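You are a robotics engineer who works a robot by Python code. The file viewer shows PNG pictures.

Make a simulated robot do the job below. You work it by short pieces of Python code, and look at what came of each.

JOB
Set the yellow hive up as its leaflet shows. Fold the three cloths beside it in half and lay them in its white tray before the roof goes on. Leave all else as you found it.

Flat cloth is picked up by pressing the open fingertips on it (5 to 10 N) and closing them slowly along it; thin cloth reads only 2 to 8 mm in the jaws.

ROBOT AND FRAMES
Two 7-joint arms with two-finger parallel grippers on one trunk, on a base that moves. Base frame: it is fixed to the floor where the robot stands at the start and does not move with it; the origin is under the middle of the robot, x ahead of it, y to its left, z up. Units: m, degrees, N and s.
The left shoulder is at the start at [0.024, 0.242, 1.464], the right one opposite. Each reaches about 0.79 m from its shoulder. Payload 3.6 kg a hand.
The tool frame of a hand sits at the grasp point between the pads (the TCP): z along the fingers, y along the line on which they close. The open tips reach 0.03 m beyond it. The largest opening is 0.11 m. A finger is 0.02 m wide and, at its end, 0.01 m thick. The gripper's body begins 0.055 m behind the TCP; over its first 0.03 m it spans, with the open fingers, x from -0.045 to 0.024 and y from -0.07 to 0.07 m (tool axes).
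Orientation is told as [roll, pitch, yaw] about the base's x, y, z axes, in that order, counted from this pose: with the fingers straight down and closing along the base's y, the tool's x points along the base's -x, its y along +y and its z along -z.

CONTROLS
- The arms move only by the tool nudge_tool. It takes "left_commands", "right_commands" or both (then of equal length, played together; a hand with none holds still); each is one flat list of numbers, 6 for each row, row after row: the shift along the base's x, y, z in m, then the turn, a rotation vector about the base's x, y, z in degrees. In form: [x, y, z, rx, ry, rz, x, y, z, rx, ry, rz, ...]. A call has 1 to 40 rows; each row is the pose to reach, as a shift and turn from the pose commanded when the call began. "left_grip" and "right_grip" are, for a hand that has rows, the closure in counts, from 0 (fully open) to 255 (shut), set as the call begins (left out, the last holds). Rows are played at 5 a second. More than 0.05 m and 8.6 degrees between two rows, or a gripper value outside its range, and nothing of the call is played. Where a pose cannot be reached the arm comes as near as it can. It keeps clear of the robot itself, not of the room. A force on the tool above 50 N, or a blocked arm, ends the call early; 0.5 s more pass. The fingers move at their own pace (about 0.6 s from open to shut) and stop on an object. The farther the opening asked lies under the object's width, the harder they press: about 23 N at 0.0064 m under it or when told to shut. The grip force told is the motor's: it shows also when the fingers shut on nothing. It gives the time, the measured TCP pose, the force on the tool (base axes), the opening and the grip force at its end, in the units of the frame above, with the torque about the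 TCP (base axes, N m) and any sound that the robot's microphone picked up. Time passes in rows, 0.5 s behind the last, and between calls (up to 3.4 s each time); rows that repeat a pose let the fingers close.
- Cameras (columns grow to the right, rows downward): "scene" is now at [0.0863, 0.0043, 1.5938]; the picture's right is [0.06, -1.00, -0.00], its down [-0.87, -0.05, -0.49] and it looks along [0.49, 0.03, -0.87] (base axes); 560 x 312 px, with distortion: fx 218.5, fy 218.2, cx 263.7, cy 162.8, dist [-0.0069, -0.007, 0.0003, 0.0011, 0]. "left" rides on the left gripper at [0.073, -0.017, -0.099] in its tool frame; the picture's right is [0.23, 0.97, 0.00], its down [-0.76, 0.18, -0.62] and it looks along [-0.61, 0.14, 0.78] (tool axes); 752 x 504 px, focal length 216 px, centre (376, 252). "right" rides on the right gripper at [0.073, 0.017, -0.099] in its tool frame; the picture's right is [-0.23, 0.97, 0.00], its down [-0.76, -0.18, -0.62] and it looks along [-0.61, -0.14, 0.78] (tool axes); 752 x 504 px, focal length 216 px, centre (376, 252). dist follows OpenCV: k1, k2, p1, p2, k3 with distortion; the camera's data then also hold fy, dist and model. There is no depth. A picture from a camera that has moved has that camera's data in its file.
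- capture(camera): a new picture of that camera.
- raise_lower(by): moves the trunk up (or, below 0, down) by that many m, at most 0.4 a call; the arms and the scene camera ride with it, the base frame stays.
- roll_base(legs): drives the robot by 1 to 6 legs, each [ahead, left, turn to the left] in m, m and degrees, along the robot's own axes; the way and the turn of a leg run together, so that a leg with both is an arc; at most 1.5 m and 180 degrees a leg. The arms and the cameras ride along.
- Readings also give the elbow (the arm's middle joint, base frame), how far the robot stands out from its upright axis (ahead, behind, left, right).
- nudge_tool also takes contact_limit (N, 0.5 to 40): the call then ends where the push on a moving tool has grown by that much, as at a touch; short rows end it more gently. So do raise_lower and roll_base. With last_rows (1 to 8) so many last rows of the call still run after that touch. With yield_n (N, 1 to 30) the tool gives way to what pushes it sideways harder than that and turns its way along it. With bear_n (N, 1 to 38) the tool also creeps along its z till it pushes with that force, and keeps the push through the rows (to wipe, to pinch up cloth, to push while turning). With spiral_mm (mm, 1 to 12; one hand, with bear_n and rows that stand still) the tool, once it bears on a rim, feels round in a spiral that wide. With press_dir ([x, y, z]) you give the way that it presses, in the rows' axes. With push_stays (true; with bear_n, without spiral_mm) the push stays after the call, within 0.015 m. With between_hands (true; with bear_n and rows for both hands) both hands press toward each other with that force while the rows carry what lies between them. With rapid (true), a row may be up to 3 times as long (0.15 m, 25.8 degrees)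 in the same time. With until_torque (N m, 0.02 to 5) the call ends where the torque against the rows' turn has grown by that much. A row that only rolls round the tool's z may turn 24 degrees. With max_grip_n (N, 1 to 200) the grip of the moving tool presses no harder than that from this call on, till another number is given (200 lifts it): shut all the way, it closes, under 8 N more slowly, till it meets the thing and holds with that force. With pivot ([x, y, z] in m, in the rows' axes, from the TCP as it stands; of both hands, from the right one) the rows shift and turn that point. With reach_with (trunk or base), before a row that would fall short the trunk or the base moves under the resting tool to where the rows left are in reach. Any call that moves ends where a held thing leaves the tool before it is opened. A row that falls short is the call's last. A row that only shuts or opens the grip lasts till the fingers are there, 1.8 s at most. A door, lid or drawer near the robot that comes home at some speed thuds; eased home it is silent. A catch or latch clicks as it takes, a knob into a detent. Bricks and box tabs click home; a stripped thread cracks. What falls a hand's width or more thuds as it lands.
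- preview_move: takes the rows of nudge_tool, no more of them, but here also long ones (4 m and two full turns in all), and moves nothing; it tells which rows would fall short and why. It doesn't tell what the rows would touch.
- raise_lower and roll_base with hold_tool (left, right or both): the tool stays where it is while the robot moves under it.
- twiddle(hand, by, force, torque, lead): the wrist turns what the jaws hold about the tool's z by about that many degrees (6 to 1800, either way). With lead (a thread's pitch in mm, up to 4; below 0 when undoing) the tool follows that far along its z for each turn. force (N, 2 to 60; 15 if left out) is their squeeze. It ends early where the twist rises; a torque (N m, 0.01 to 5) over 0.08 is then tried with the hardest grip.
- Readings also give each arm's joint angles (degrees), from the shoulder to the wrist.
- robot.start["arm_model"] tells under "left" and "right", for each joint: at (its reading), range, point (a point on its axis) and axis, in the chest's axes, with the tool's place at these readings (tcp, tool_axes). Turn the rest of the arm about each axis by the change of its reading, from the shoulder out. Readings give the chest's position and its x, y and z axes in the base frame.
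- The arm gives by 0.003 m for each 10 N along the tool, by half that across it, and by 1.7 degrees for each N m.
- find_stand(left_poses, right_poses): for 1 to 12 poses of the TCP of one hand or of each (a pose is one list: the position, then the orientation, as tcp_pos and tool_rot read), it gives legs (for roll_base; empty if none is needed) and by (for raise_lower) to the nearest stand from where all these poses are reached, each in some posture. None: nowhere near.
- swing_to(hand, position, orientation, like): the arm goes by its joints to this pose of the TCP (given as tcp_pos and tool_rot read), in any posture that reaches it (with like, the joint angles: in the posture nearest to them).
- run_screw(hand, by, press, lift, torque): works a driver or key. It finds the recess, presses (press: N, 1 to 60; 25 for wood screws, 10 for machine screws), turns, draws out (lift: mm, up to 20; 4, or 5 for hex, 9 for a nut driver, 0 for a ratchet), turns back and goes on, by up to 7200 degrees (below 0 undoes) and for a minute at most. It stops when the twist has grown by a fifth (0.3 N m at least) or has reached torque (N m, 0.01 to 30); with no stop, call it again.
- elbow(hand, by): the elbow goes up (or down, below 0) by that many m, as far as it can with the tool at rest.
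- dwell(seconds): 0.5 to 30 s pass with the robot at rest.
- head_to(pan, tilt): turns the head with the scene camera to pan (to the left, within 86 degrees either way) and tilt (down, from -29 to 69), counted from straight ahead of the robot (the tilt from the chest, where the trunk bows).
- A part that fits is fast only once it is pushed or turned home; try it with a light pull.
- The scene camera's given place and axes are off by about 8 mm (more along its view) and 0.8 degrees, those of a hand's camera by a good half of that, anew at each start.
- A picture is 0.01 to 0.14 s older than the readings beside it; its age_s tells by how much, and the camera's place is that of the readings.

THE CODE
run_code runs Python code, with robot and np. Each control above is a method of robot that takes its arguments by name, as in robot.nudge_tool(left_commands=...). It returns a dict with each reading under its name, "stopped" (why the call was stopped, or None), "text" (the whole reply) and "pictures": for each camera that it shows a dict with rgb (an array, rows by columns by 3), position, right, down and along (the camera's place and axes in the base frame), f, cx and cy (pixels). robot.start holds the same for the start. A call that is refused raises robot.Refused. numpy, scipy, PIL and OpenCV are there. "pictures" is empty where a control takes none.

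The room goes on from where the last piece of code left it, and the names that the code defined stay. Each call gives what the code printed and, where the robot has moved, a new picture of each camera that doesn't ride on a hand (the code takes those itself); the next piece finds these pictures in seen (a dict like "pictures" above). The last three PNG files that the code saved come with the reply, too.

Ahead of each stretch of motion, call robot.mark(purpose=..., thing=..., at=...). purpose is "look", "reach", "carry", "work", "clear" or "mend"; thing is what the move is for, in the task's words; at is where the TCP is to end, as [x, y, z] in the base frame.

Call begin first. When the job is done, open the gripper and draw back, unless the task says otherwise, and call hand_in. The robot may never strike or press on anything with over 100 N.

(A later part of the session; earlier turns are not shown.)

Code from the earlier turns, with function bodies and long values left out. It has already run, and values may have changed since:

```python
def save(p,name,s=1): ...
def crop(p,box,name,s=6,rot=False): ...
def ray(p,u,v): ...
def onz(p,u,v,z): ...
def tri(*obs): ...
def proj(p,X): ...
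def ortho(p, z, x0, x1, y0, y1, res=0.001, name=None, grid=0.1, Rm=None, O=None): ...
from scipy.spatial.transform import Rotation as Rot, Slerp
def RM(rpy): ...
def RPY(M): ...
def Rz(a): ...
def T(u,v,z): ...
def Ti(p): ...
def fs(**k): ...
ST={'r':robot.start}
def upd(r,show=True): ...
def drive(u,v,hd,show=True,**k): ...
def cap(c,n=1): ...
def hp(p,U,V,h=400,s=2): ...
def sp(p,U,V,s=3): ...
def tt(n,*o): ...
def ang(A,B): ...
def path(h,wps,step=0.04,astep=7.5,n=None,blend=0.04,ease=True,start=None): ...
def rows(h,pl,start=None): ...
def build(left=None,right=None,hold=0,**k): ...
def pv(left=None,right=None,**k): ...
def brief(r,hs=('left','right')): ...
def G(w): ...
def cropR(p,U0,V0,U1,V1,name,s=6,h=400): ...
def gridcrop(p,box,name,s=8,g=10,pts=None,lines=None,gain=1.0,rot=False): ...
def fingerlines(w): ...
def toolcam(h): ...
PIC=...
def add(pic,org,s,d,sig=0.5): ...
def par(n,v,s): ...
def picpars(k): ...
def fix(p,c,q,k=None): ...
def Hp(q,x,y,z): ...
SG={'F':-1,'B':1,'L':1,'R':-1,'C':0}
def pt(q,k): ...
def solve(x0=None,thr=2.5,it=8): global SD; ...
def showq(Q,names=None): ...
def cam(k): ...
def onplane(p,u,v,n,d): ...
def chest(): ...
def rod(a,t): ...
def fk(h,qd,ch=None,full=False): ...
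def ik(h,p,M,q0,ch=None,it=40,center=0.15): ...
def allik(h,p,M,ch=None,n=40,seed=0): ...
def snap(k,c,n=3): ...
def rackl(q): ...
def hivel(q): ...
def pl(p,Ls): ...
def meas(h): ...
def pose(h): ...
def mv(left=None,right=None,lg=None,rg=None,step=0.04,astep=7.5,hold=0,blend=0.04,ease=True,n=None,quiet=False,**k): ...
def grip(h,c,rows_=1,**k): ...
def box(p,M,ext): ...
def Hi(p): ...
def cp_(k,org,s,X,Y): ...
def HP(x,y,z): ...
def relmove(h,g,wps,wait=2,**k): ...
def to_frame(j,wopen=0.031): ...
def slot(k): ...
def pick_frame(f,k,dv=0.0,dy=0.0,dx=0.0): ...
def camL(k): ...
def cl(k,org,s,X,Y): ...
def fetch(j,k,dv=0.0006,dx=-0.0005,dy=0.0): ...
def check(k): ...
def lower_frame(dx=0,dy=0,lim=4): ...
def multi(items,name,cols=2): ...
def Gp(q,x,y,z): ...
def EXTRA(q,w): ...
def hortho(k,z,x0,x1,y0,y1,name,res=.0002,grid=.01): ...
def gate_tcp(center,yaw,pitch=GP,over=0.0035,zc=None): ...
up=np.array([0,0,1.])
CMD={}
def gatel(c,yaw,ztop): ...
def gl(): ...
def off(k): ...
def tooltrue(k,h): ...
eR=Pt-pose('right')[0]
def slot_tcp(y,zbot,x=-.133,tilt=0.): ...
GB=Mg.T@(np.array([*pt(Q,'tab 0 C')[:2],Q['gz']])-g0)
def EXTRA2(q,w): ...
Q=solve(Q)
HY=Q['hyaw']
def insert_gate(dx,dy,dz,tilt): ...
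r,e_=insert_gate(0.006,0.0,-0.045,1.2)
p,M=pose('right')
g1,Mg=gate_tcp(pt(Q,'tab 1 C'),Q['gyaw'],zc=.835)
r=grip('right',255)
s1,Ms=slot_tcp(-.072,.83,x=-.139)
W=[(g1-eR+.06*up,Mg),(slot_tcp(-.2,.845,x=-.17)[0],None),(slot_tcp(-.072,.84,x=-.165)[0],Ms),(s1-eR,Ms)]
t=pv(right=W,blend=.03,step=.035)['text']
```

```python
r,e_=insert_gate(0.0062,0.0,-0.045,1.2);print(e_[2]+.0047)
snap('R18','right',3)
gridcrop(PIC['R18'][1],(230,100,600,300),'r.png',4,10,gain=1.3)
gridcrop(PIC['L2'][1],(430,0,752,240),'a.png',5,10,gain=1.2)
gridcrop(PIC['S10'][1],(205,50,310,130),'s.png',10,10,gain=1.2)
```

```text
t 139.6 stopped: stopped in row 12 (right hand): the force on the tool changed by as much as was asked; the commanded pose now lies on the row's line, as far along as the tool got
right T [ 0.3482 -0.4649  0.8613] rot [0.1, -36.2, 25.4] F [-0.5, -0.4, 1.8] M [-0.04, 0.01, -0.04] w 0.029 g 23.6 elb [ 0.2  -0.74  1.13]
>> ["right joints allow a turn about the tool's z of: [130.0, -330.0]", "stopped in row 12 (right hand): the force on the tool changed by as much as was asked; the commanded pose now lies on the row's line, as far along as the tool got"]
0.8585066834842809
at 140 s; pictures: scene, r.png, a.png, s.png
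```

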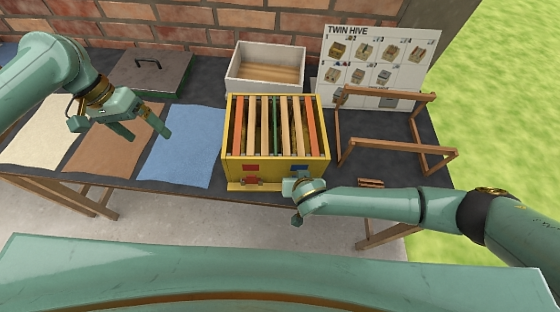

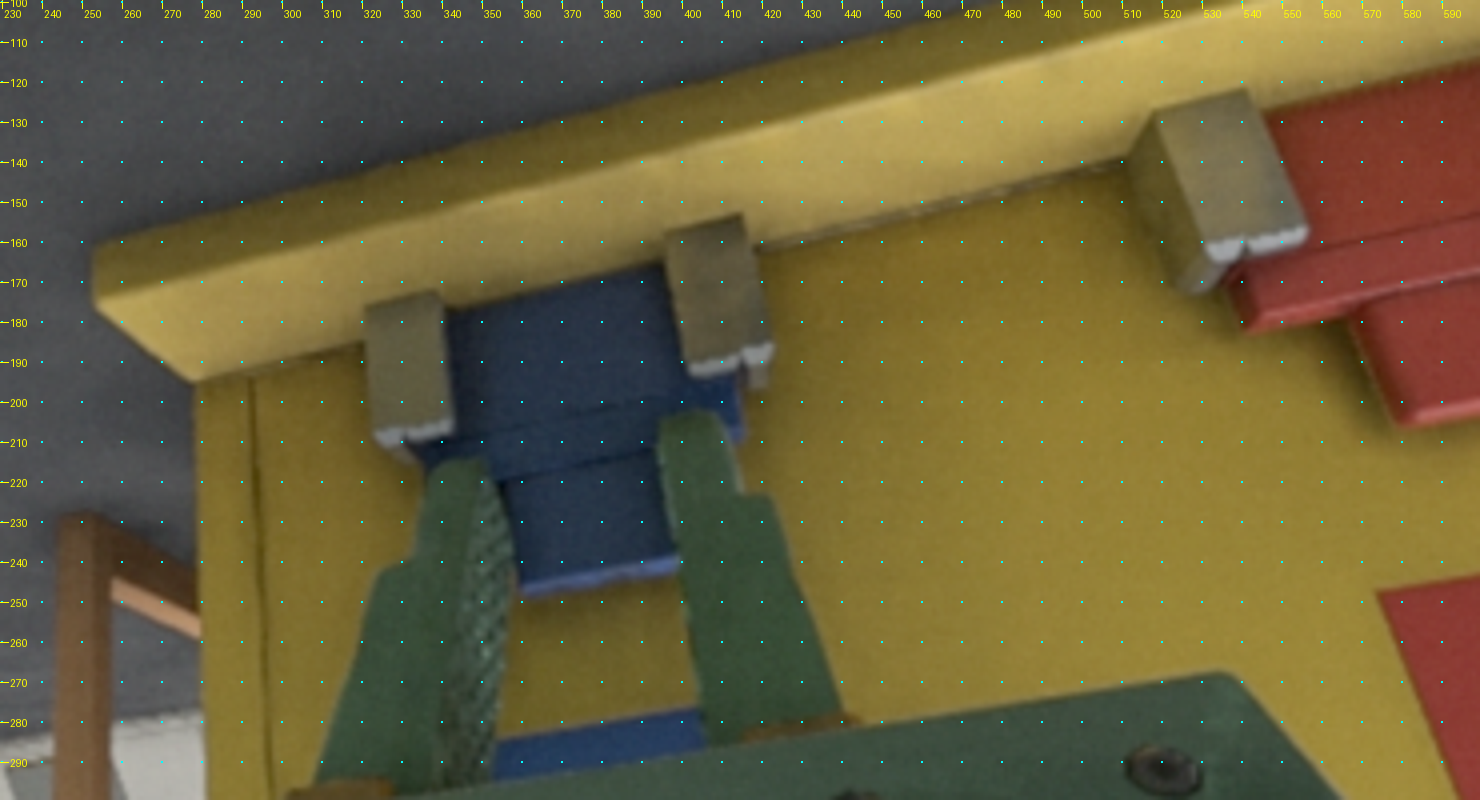

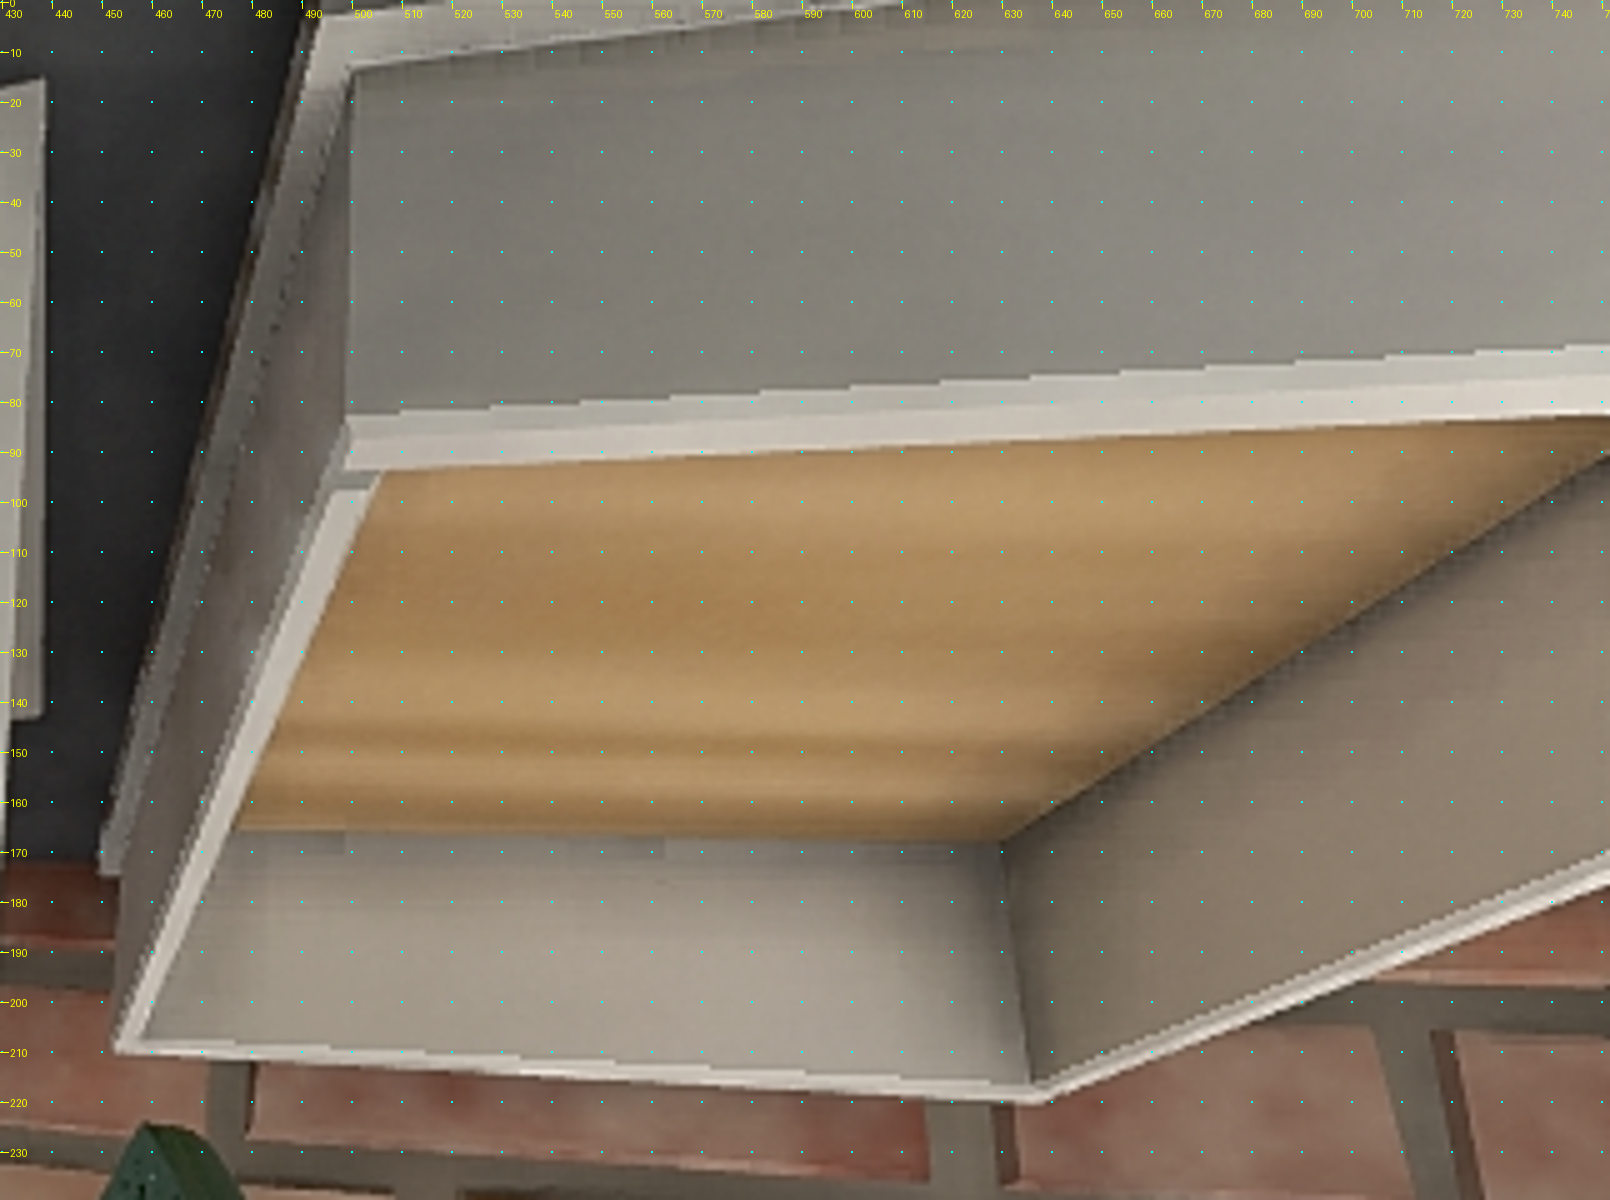

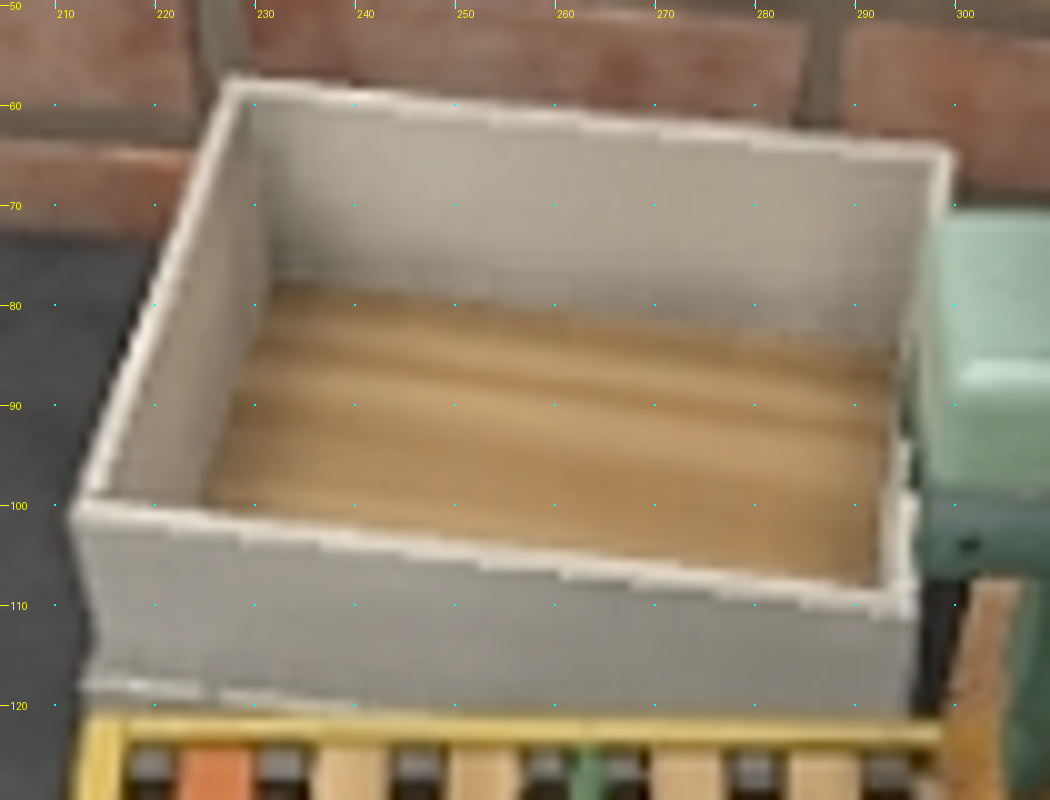

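```python
for n,v in dict(tx=.94,ty=0.,tz=.885,ta=.1285,tb=.153,sa=.137,sb=.161,sz=.795,tf=.80,ti=.01).items(): par(n,v,1.)
par('tyaw',17,50)
def Tp(q,x,y,z): return Rz(q['tyaw'])@np.array([x,y,0])+[q['tx'],q['ty'],z]
def EXTRA3(q,w):
    sx,sy=SG[w[1][0]],SG[w[1][1]]
    if w[0]=='tt': return Tp(q,sx*q['ta'],sy*q['tb'],q['tz'])
    if w[0]=='ts': return Tp(q,sx*q['sa'],sy*q['sb'],q['sz'])
    if w[0]=='tsi': return Tp(q,sx*q['ta'],sy*q['tb'],q['sz'])
    if w[0]=='tf': return Tp(q,sx*(q['ta']-q['ti']),sy*(q['tb']-q['ti']),q['tf'])
    if w[0]=='tti': return Tp(q,sx*(q['ta']-q['ti']),sy*(q['tb']-q['ti']),q['tz'])
    return EXTRA4(q,w)
picpars('S10');picpars('R7')
add('L2',(430,0),5,{'tt FR':(335,440),'tti FR':(386,471),'tt BR':(113,1050),'tt BL':(1038,1106),'tti BL':(1030,1084),'tti BR':(146,1038),'tf BL':(1000,841),'tsi FR':(352,70),'ts FR':(322,18),'ts BR':(100,875)},1.0)
add('S10',(205,50),10,{'tt FL':(68,515),'tt FR':(916,613),'tt BR':(955,147),'tt BL':(226,76),'tf BL':(271,281),'ts FL':(79,686),'top BL':(86,716)},0.6)
add('R10',(150,0),2,{'tt FL':(808,515),'ts FL':(769,462)},1.0)
add('R5',(150,0),3,{'tt FL':(1029,787),'ts FL':(998,706)},0.8)
add('R7',(150,0),3,{'tt FR':(1133,757),'ts FR':(1030,645),'top BR':(1147,664),'fr 0 B L':(777,875),'fr 0 B R':(720,884),'fr 1 F R':(208,60),'fr 1 F L':(316,15)},1.0)
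add('S0',(0,0),3,{'tt BL':(719,200),'tt BR':(899,176),'tt FR':(953,280)},0.8)
Q=solve(Q);showq(Q,'tx ty tz tyaw ta tb ti sa sb sz tf a b zt'.split());print(Ti(Tp(Q,0,0,Q['tz'])))
def trayl(q):
    o=[]
    for n in('tt','tti','ts','tf'):
        c=[pt(q,n+' '+s) for s in('FL','FR','BR','BL')];o+=[(c[i],c[(i+1)%4]) for i in range(4)]
    return o
gridcrop(PIC['R7'][1],(450,160,752,330),'a.png',5,10,lines=pl(cam('R7'),trayl(Q)),gain=1.2)
gridcrop(PIC['L5'][1],(240,230,390,310),'b.png',8,10,lines=pl(cam('L5'),trayl(Q)),gain=1.2)
snap('S19','scene',4)
gridcrop(PIC['S19'][1],(90,30,330,125),'c.png',6,10,lines=pl(cam('S19'),trayl(Q)),gain=1.2)
```

```text
rms 0.6006729278832508
('L12', 'tab 0 R') [-3.5077 -0.3036]
('R14', 'lip R 0 b') [-1.7217 -0.1736]
('L2', 'tt FR') [ 1.3788 -2.6267]
tx 0.9293±0.0021, ty -0.0162±0.0018, tz 0.8847±0.0018, tyaw 17.2999±0.1939, ta 0.1295±0.0010, tb 0.1542±0.0008, ti 0.0104±0.0009, sa 0.1383±0.0012, sb 0.1627±0.0010, sz 0.7988±0.0026, tf 0.7893±0.0030, a 0.1283±0.0003, b 0.1529±0.0004, zt 0.9467±0.0009
[ 0.8734 -0.3179  0.8847]
at 140 s; pictures: a.png, b.png, c.png
```

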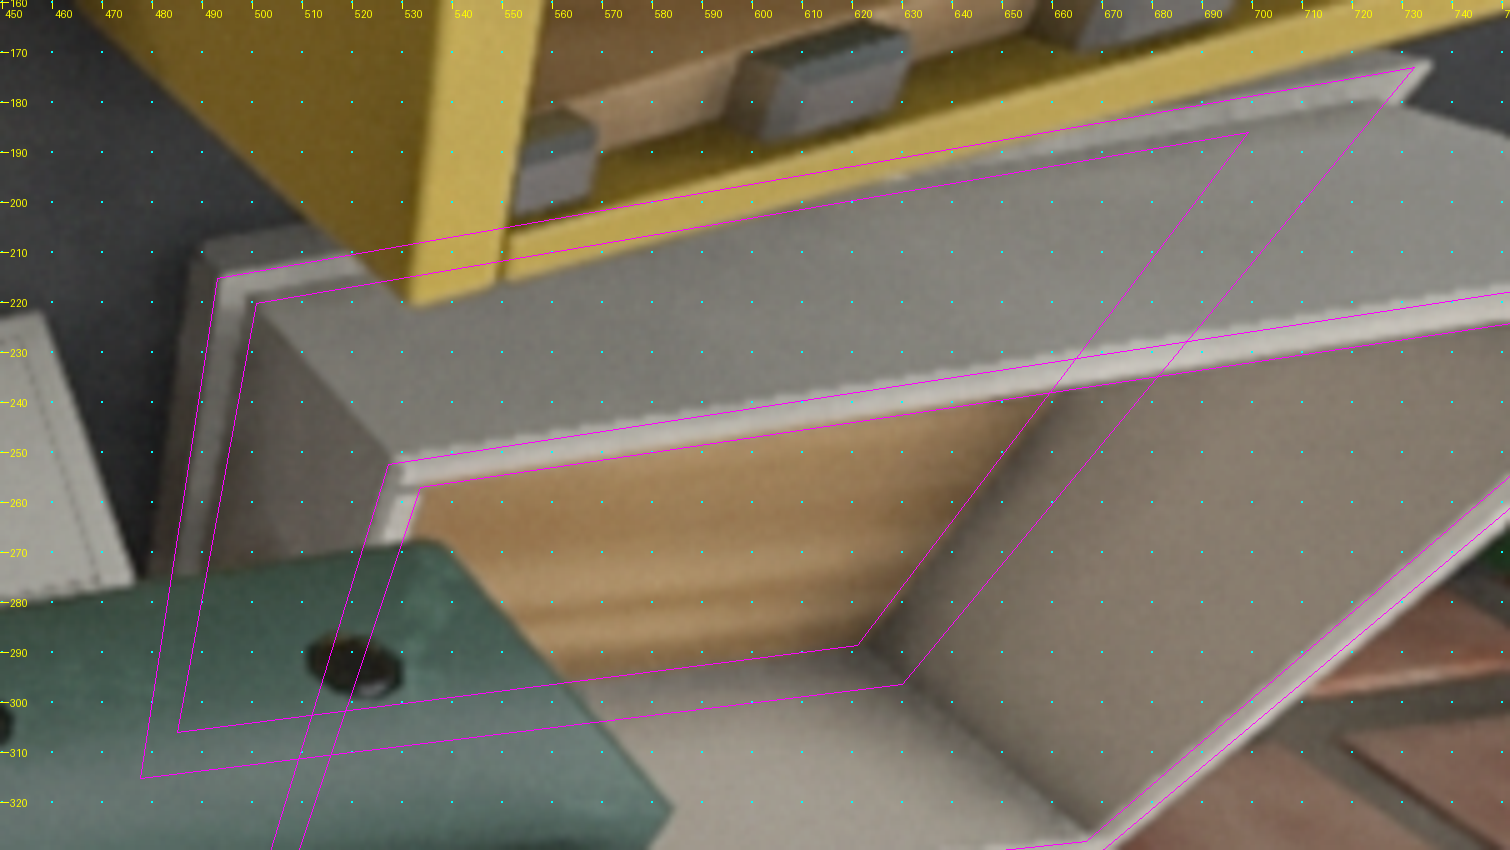

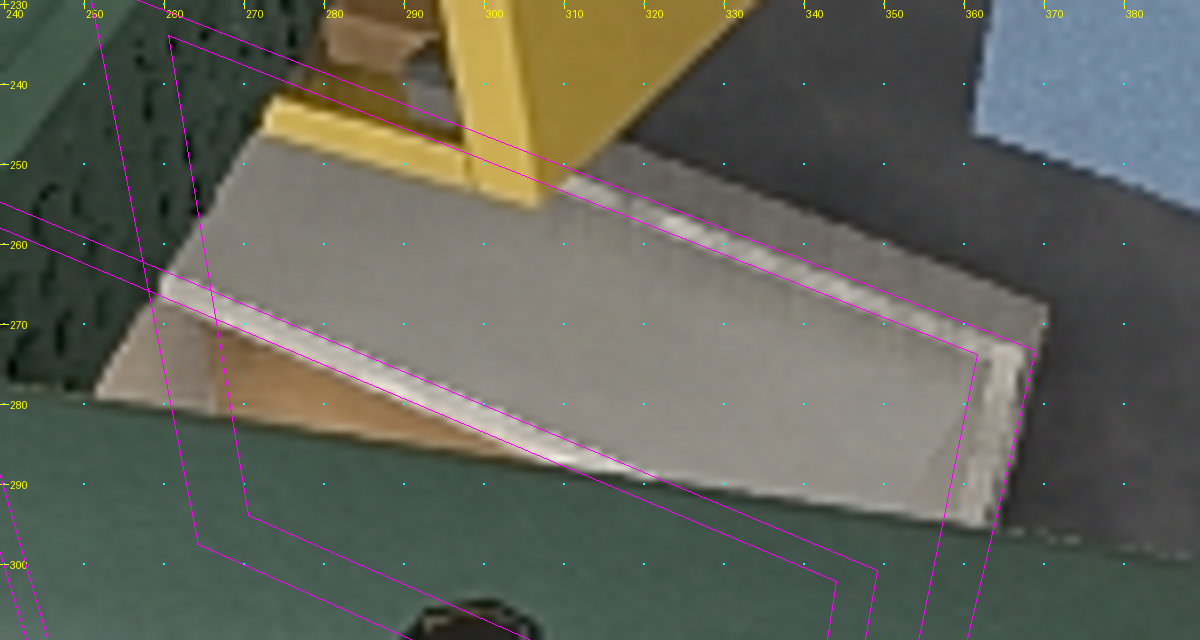

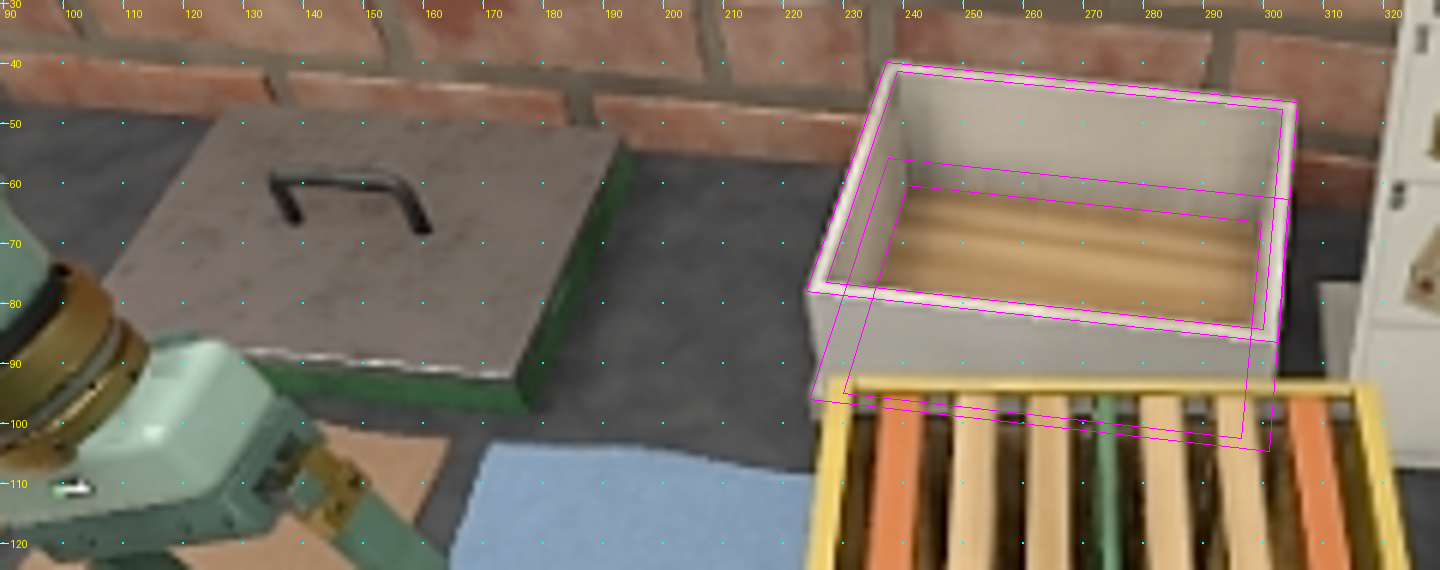

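```python
def hc_(k,U,V): return hp(cam(k),U,V)
print('leaflet bl',Ti(onz(*hc_('L2',627,768),0.779)),'tl',Ti(tri(hc_('L2',656,247),hc_('R2',152,91),sp(cam('S0'),968,113))[0]))
print('table z',tri(cp_('R14',(230,60),5,1168,44),cp_('L14',(180,80),8,1243,291))[0])
def traygrip(x,pitch,z=None):
    z=z or Q['tz']-.008;w=Q['tb']-.005
    return Tp(Q,x,w,z),Tp(Q,x,-w,z),[0,pitch,Q['tyaw']]
for x,pitch in[(-.02,-35),(-.03,-30),(-.03,-40),(-.045,-35),(-.045,-45),(-.06,-35),(-.07,-40)]:
    a,b,o=traygrip(x,pitch);print(x,pitch,end=' ')
    fs(left_poses=[[*a,*o]],right_poses=[[*b,*o]])
print(ST['r']['robot x, y, heading'],Ti([*ST['r']['robot x, y, heading'][:2],0]))
```

```text
leaflet bl [ 0.7445 -0.5276  0.779 ] tl [ 0.8935 -0.5162  1.0413]
table z [ 0.3845 -0.1248  0.7795]
-0.02 -35 legs: [[0.15, 0.0, 0.0]]
by: -0.3
-0.03 -30 legs: [[0.15, 0.0, 0.0]]
by: -0.3
-0.03 -40 legs: [[0.15, 0.0, 0.0]]
by: -0.3
-0.045 -35 legs: [[0.15, 0.0, 0.0]]
by: -0.3
-0.045 -45 legs: [[0.15, 0.0, 0.0]]
by: -0.3
-0.06 -35 legs: [[0.15, 0.0, 0.0]]
by: -0.3
-0.07 -40 legs: [[0.15, 0.0, 0.0]]
by: -0.3
[0.0902, -0.3864, 21.8] [-0.0405 -0.3947  0.    ]
at 140 s; pictures: scene
```

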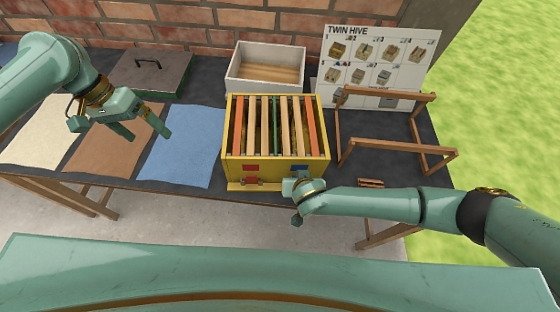

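```python
TPI=-40
gL,gR,go=traygrip(-.05,TPI);Mgo=RM(go)
tb_=T(0.118,-0.297,0);th=Q['tyaw']
def tobody_now(p,M,dz):
    """pose that, ridden along to the target stand, becomes (p,M)"""
    x,y,h=ST['r']['robot x, y, heading'];Rr=Rz(h-th)
    return Rr@(p-tb_)+[x,y,dz],Rr@M
pre=T(-.02,0,.115)
aL,aR=tobody_now(gL+pre,Mgo,.17),tobody_now(gR+pre,Mgo,.17)
print(Ti(gL),Ti(gR),Ti(aL[0]),Ti(aR[0]))
p,M=pose('right')
WR=[(p+Rz(HY)@[-.035,0,.05],None),(T(.33,-.48,1.04),None),aR]
WL=[aL]
pv(left=WL,right=WR,blend=.05)
cp,C=chest()
for h,p_ in(('left',gL),('right',gR)):
    x,y,hd=ST['r']['robot x, y, heading'];Rr=Rz(th-hd);ch=(tb_+Rr@(cp-[x,y,0])-.17*up,Rr@C)
    q,e,el=ik(h,p_,Mgo,ST['r'][h+'_joint angles'],ch);print(h,q.round(),e,Ti(el))
```

```text
[ 0.8278 -0.1672  0.8767] [ 0.8189 -0.4655  0.8767] [ 0.637  -0.2112  1.1617] [ 0.6516 -0.5093  1.1617]
every row is in reach
left [ 62.   6. -49.  43.  41. -63.  49.] 2.0996891541436484e-08 [ 0.4401 -0.0509  1.0453]
right [ 73.  11. -83.  43.  61. -55.  60.] 1.9872627855934164e-08 [ 0.4402 -0.5798  1.0861]
at 140 s; pictures: scene
```

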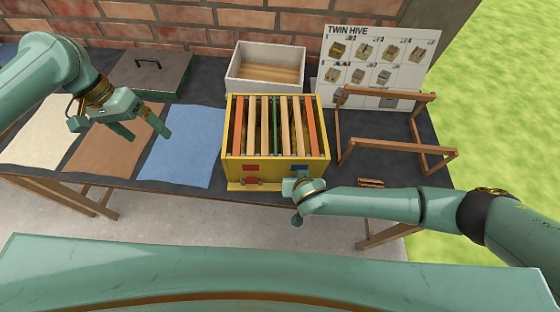

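```python
_build=build
def build(left=None,right=None,hold=0,wait=0,**k):
    a=_build(left,right,hold=hold,**k)
    return {n:[0.]*6*wait+v for n,v in a.items()}
def mv(left=None,right=None,lg=None,rg=None,step=0.04,astep=7.5,hold=0,wait=0,blend=0.04,ease=True,n=None,quiet=False,**k):
    a=build(left,right,hold=hold,wait=wait,step=step,astep=astep,blend=blend,ease=ease,n=n)
    end={}
    for h in('left','right'):
        if h+'_commands' in a:
            p0,M0=pose(h);l=a[h+'_commands'][-6:];end[h]=(p0+l[:3],Rot.from_rotvec(l[3:],degrees=True).as_matrix()@M0)
    if lg is not None: a['left_grip']=int(lg)
    if rg is not None: a['right_grip']=int(rg)
    r=robot.nudge_tool(**a,**k);upd(r,False)
    for h in end: CMD[h]=end[h] if r.get('stopped') is None and not any(x in k for x in('yield_n','bear_n','pivot')) else None
    if not quiet or r.get('stopped'): brief(r,list(end))
    return r
robot.mark(purpose='reach',thing='white tray',at=list(gR))
mv(left=WL,right=WR,blend=.05,wait=2,lg=G(.05),rg=G(.05))
snap('S20','scene',3)
drive(0.118,-0.297,th,show=False);CMD={};print(ST['r']['robot x, y, heading'],Ti([*ST['r']['robot x, y, heading'][:2],0]));brief(ST['r'])
gridcrop(PIC['S20'][1],(200,80,350,200),'s.png',6,0,gain=1.2)
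```

```text
t 144.1 stopped: None
left T [ 0.6377 -0.2111  1.1621] rot [0.2, -39.9, 21.7] F [0.6, -0.1, -1.0] M [0.04, 0.0, 0.04] w 0.0503 g 0.1 elb [ 0.27 -0.08  1.24]
right T [ 0.6512 -0.5095  1.1626] rot [-0.2, -39.8, 22.0] F [0.4, -0.5, 0.3] M [0.05, 0.07, 0.01] w 0.05 g 0.0 elb [ 0.3  -0.69  1.28]
>> ["left joints allow a turn about the tool's z of: [240.0, -150.0]", "right joints allow a turn about the tool's z of: [150.0, -240.0]"]
[0.2048, -0.2424, 17.3] [ 0.1147 -0.2959  0.    ]
t 147.3 stopped: None
left T [ 0.8064 -0.1658  1.1615] rot [0.1, -39.9, 17.3] F [0.6, 0.0, -1.0] M [0.05, -0.03, 0.05] w 0.0503 g 0.0 elb [ 0.45 -0.01  1.24]
right T [ 0.7959 -0.4649  1.1613] rot [-0.2, -39.9, 17.4] F [0.1, -0.4, 0.2] M [0.04, 0.03, 0.0] w 0.05 g 0.1 elb [ 0.43 -0.62  1.28]
at 147 s; pictures: scene, s.png
```

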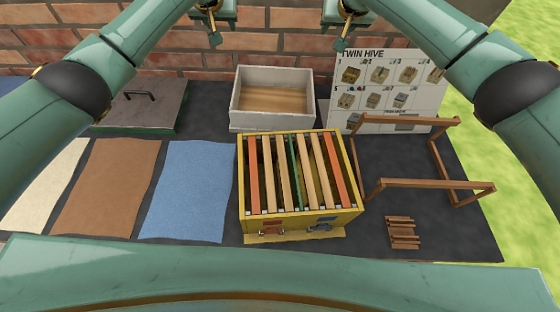

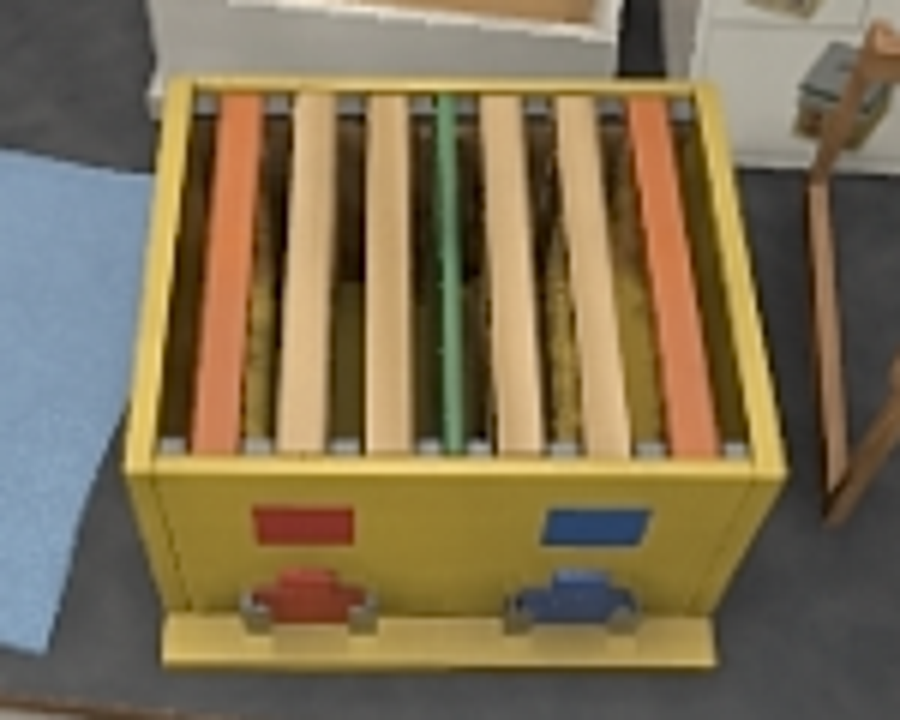

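```python
snap('S21','scene',4);snap('L21','left',2);snap('R21','right',3)
r=upd(robot.raise_lower(by=-0.17));CMD={};print(r['chest axes']);brief(r)
snap('S22','scene',4);snap('L22','left',3);snap('R22','right',4)
gridcrop(PIC['L22'][1],(0,0,752,330),'l.png',2,20,lines=pl(cam('L22'),trayl(Q)),gain=1.2)
gridcrop(PIC['R22'][1],(0,0,752,330),'r.png',2,20,lines=pl(cam('R22'),trayl(Q)),gain=1.2)
pv(left=[(gL,Mgo)],right=[(gR,Mgo)])
```

```text
stopped: None
time_s: 150.0
left_tcp_pos: [0.8157, 0.1042, 0.9933]
left_tool_rot: [0.0, -40.0, 17.3]
left_contact_force: [0.3, -0.1, -1.2]
left_moment: [0.06, -0.07, 0.04]
left_gripper_width: 0.0503
left_grip_force: 0.1
left_elbow: [0.4461, 0.102, 1.003]
right_tcp_pos: [0.9035, -0.1812, 0.9927]
right_tool_rot: [-0.1, -39.9, 17.5]
right_contact_force: [0.0, -0.5, -0.1]
right_moment: [0.06, -0.01, -0.01]
right_gripper_width: 0.05
right_grip_force: 0.0
right_elbow: [0.621, -0.4282, 1.0288]
trunk travel left (down, up): [-0.298, 0.466]
robot x, y, heading: [0.2047, -0.2424, 17.3]
stands out: [0.71, 0.3, 0.32, 0.38]
chest position: [0.2578, -0.2246, 1.1838]
[[0.9438, 0.2943, -0.1502], [-0.2977, 0.9547, 0.0001], [0.1434, 0.0447, 0.9887]]
t 150.0 stopped: None
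left T [ 0.8052 -0.167   0.9933] rot [0.0, -40.0, 17.3] F [0.3, -0.1, -1.2] M [0.06, -0.07, 0.04] w 0.0503 g 0.1 elb [ 0.46 -0.05  1.  ]
right T [ 0.7953 -0.4655  0.9927] rot [-0.1, -39.9, 17.5] F [0.0, -0.5, -0.1] M [0.06, -0.01, -0.01] w 0.05 g 0.0 elb [ 0.45 -0.61  1.03]
every row is in reach
at 150 s; pictures: scene, l.png, r.png
```

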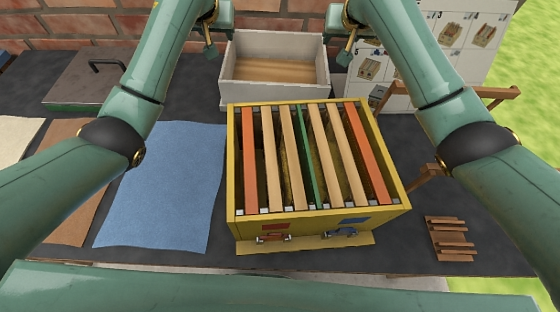

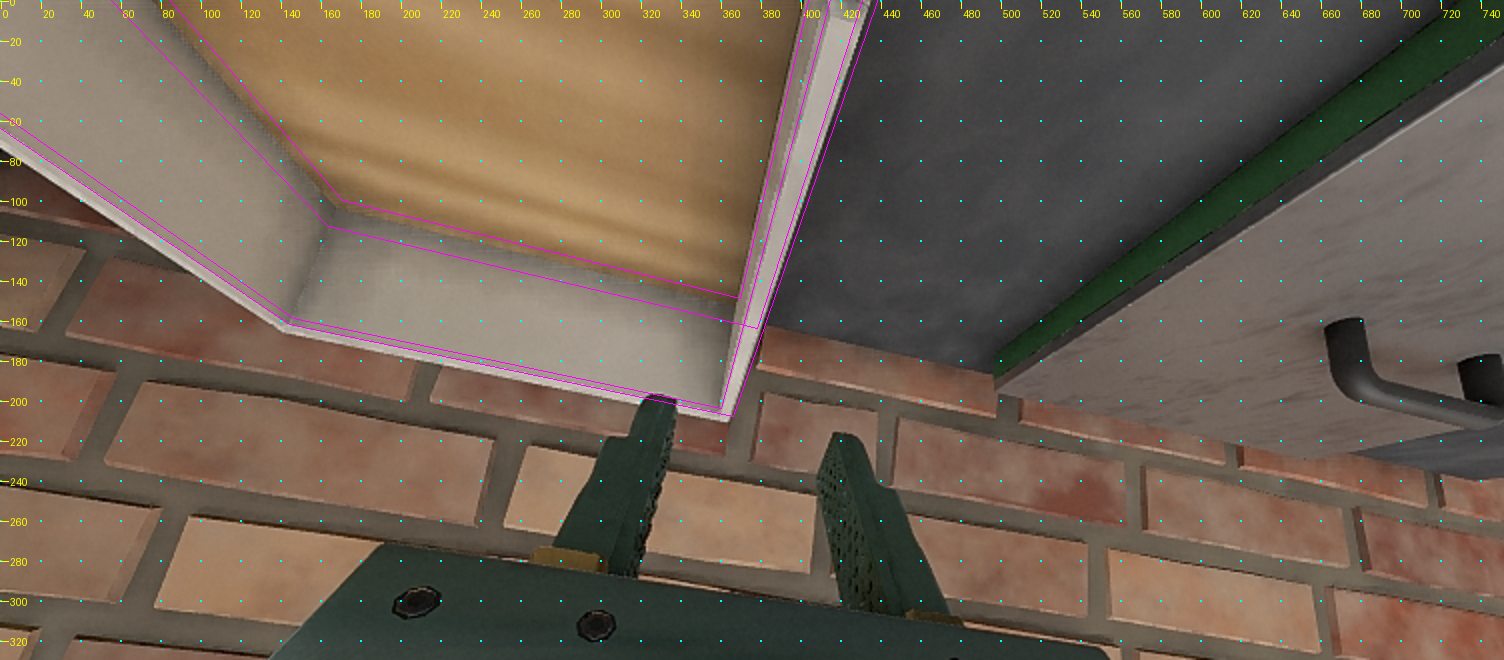

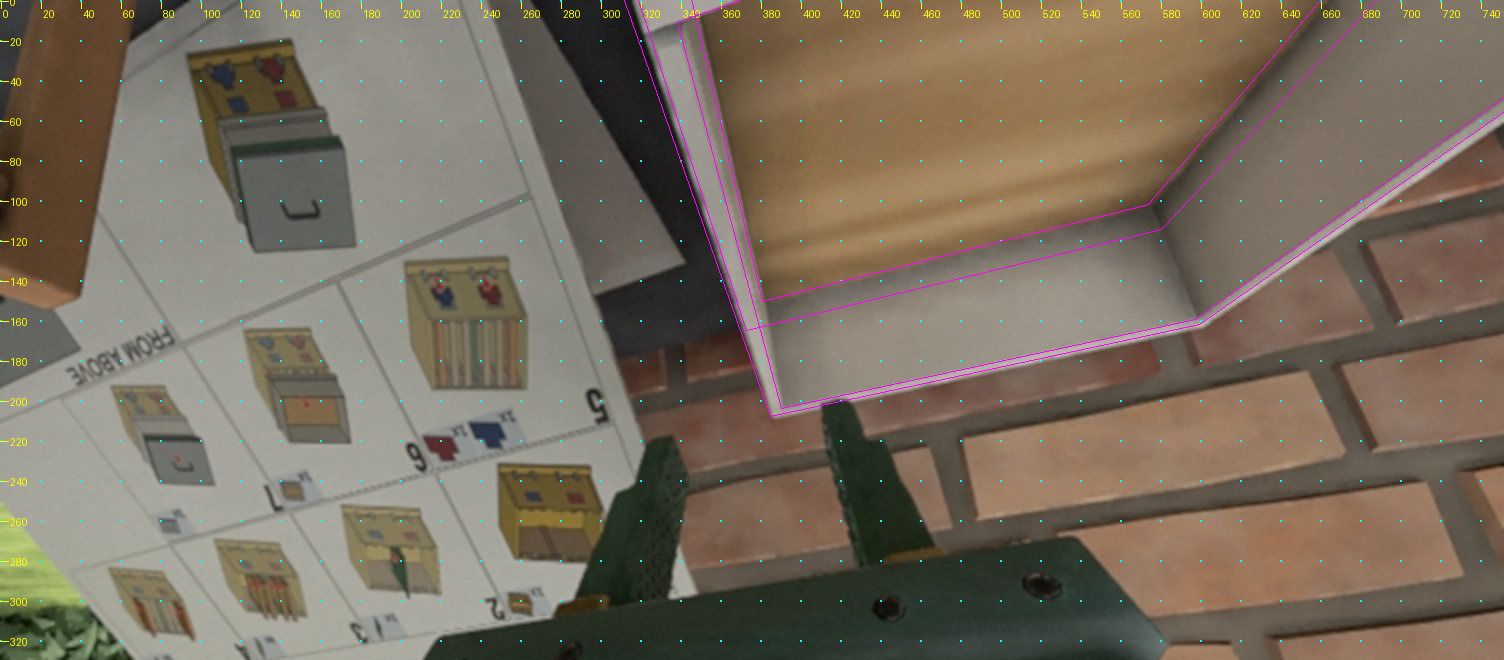

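```python
picpars('L22');picpars('R22')
add('L22',(0,0),2,{'tt BR':(283,332),'tti BR':(290,321),'tt BL':(728,422),'tti BL':(719,410),'tf BR':(338,205),'tf BL':(736,301)},0.8)
add('R22',(0,0),2,{'tt BR':(771,418),'tti BR':(780,406),'tt BL':(1202,328),'tti BL':(1195,317),'tf BR':(762,302),'tf BL':(1149,205),'tti FR':(680,22)},0.8)
Q=solve(Q,it=5);showq(Q,'tx ty tz tyaw ta tb ti'.split())
eL=tooltrue('L22','left')[0]-meas('left')[0];eR=tooltrue('R22','right')[0]-meas('right')[0];print(Ti(eL),Ti(eR))
r=robot.elbow(hand='right',by=0.10);upd(r,False);brief(r);print(r['right_joint angles'],r['left_joint angles'])
```

```text
rms 0.6238315414504532
('L12', 'tab 0 R') [-3.4893 -0.2954]
('R14', 'lip R 0 b') [-1.7162 -0.1809]
('L2', 'tt FR') [ 1.1304 -2.7822]
tx 0.9285±0.0016, ty -0.0173±0.0012, tz 0.8858±0.0014, tyaw 17.2505±0.1549, ta 0.1292±0.0007, tb 0.1541±0.0007, ti 0.0113±0.0006
[-0.0006  0.0011 -0.002 ] [ 0.0007 -0.0004  0.0006]
t 151.3 stopped: None
left T [ 0.8061 -0.1659  0.9918] rot [0.0, -39.9, 17.3] F [0.5, -0.2, -1.2] M [0.07, -0.04, 0.06] w 0.0503 g 0.1 elb [ 0.46 -0.05  1.  ]
right T [ 0.796  -0.4656  0.9919] rot [-0.2, -39.9, 17.4] F [0.1, -0.2, -0.2] M [0.02, 0.0, -0.02] w 0.05 g 0.1 elb [ 0.47 -0.66  1.13]
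[86.9, 26.9, -79.2, 79.7, 69.7, -82.1, 80.1] [59.0, 4.9, -24.5, 79.1, 41.9, -104.9, 56.0]
at 151 s; pictures: scene
```

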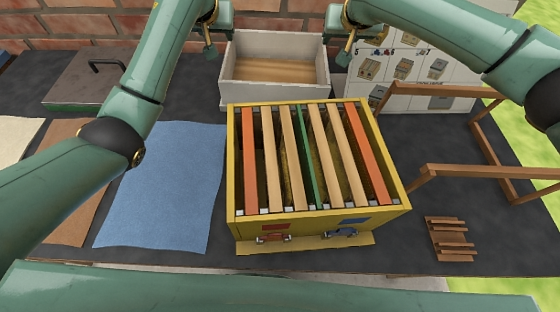

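```python
gL,gR,go=traygrip(-.05,TPI);Mgo=RM(go);gL=gL-eL;gR=gR-eR
mv(left=[(gL+T(-.005,0,.06),Mgo),(gL,Mgo)],right=[(gR+T(-.005,0,.06),Mgo),(gR,Mgo)],step=0.02)
snap('L23','left',2);snap('R23','right',2)
r=robot.nudge_tool(left_commands=[0]*6,right_commands=[0]*6,left_grip=255,right_grip=255);upd(r,False);brief(r)
snap('L24','left',2);snap('R24','right',2)
gridcrop(PIC['L24'][1],(0,0,752,330),'l.png',2,20,gain=1.2)
gridcrop(PIC['R24'][1],(0,0,752,330),'r.png',2,20,gain=1.2)
```

```text
t 153.8 stopped: None
left T [ 0.827  -0.1692  0.8807] rot [0.0, -39.9, 17.3] F [0.6, 0.1, -1.2] M [0.04, -0.04, 0.03] w 0.0503 g 0.0 elb [ 0.44 -0.05  0.99]
right T [ 0.8167 -0.4656  0.8771] rot [-0.1, -40.2, 17.3] F [0.0, -0.7, -0.1] M [0.07, -0.01, 0.02] w 0.05 g 0.0 elb [ 0.46 -0.63  1.08]
>> ["left joints allow a turn about the tool's z of: [250.0, -160.0]", "right joints allow a turn about the tool's z of: [160.0, -260.0]"]
t 154.6 stopped: None
left T [ 0.8271 -0.1692  0.8802] rot [0.0, -39.8, 17.3] F [0.6, 0.1, -0.9] M [0.02, -0.01, 0.02] w 0.0 g 18.6 elb [ 0.44 -0.05  0.99]
right T [ 0.8169 -0.4657  0.8767] rot [-0.1, -40.1, 17.3] F [0.1, -0.7, 0.0] M [0.06, 0.02, 0.02] w 0.0 g 18.3 elb [ 0.46 -0.63  1.08]
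>> ['left_mean force: [0.54, 0.11, -1.11]', 'right_mean force: [0.1, -0.53, -0.03]', "left joints allow a turn about the tool's z of: [250.0, -160.0]", "right joints allow a turn about the tool's z of: [160.0, -260.0]"]
at 155 s; pictures: scene, l.png, r.png
```

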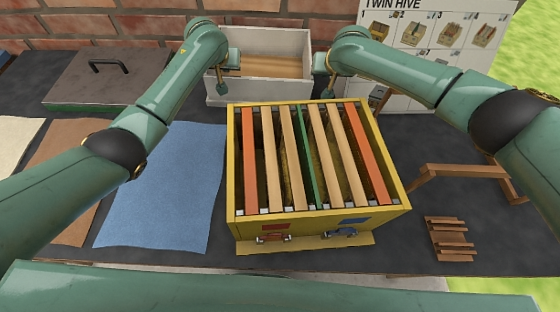

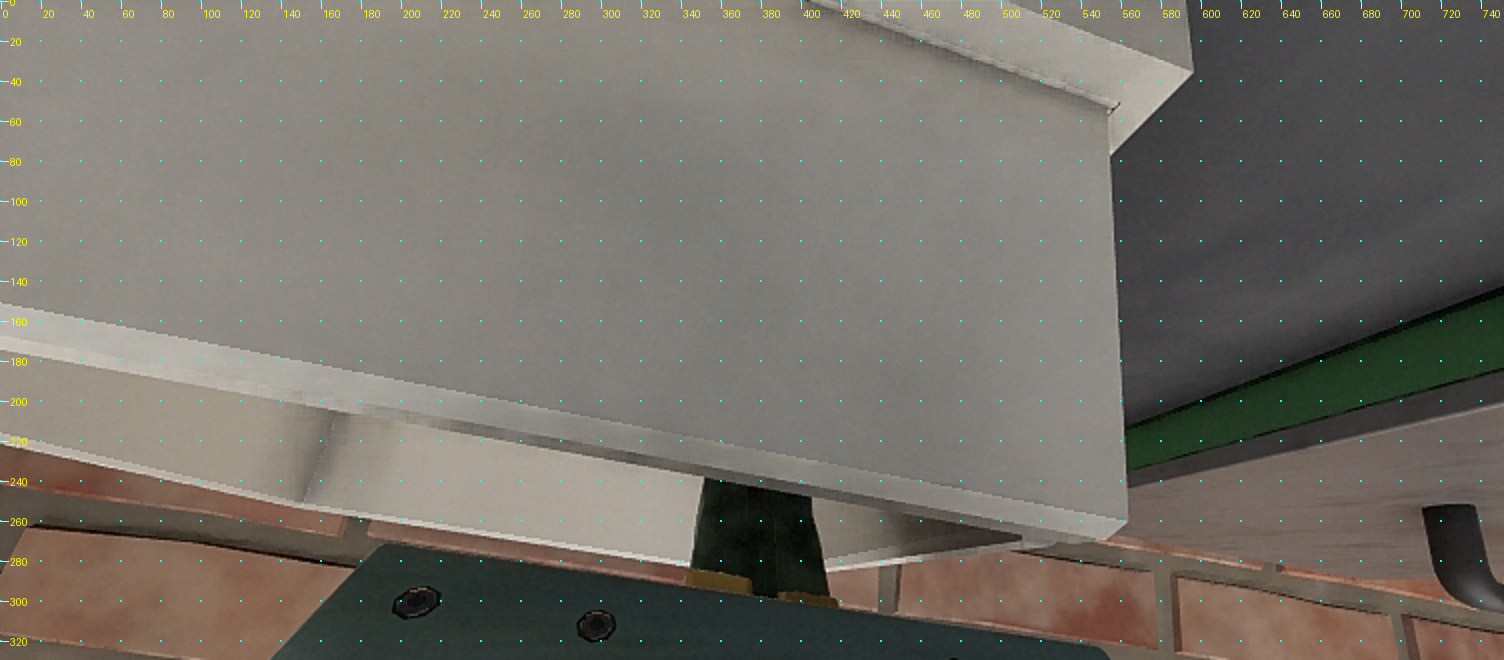

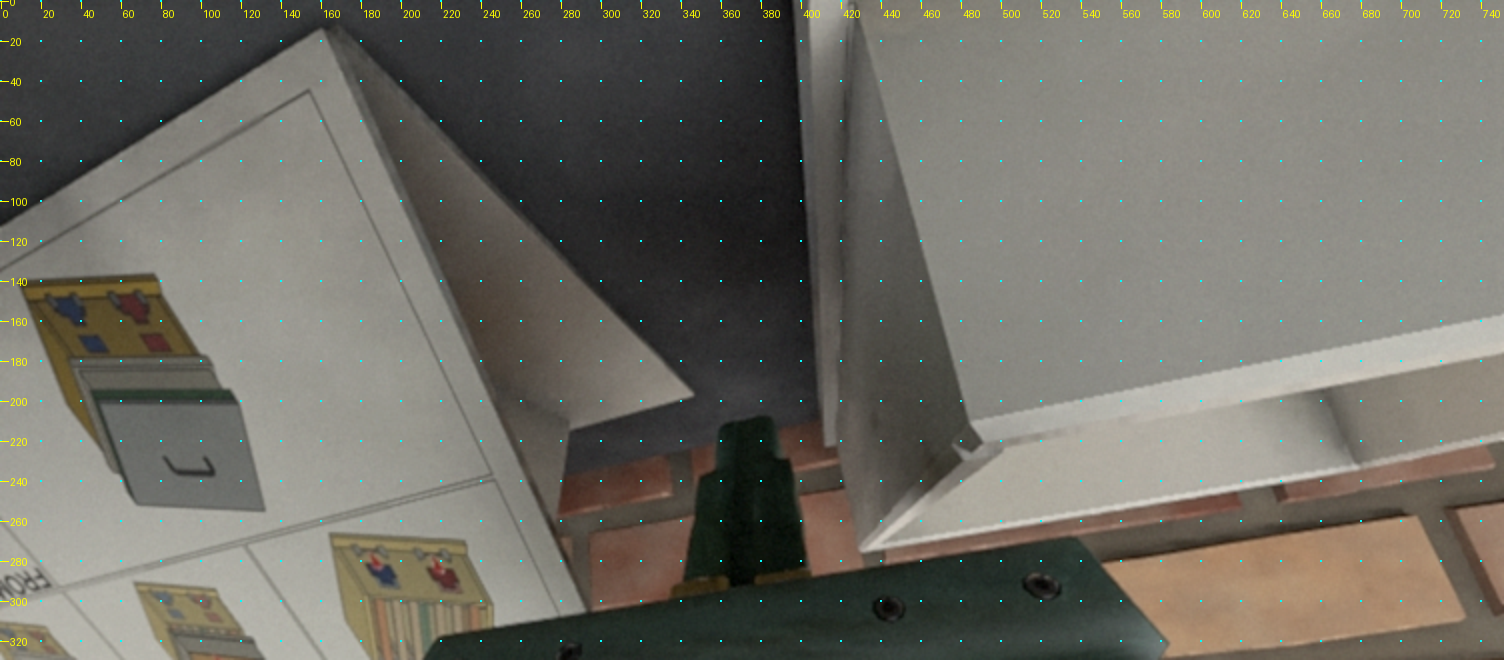

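```python
snap('S24','scene',4)
gridcrop(PIC['L23'][1],(0,0,752,330),'l.png',2,20,gain=1.2)
gridcrop(PIC['R23'][1],(0,0,752,330),'r.png',2,20,gain=1.2)
multi([('S22',(180,10,380,130),6,dict(gain=1.2,lines=pl(cam('S22'),trayl(Q)))),('S24',(180,10,380,130),6,dict(gain=1.2,lines=pl(cam('S24'),trayl(Q))))],'s.png',1)
```

```text
at 155 s; pictures: r.png, t.png, s.png
```

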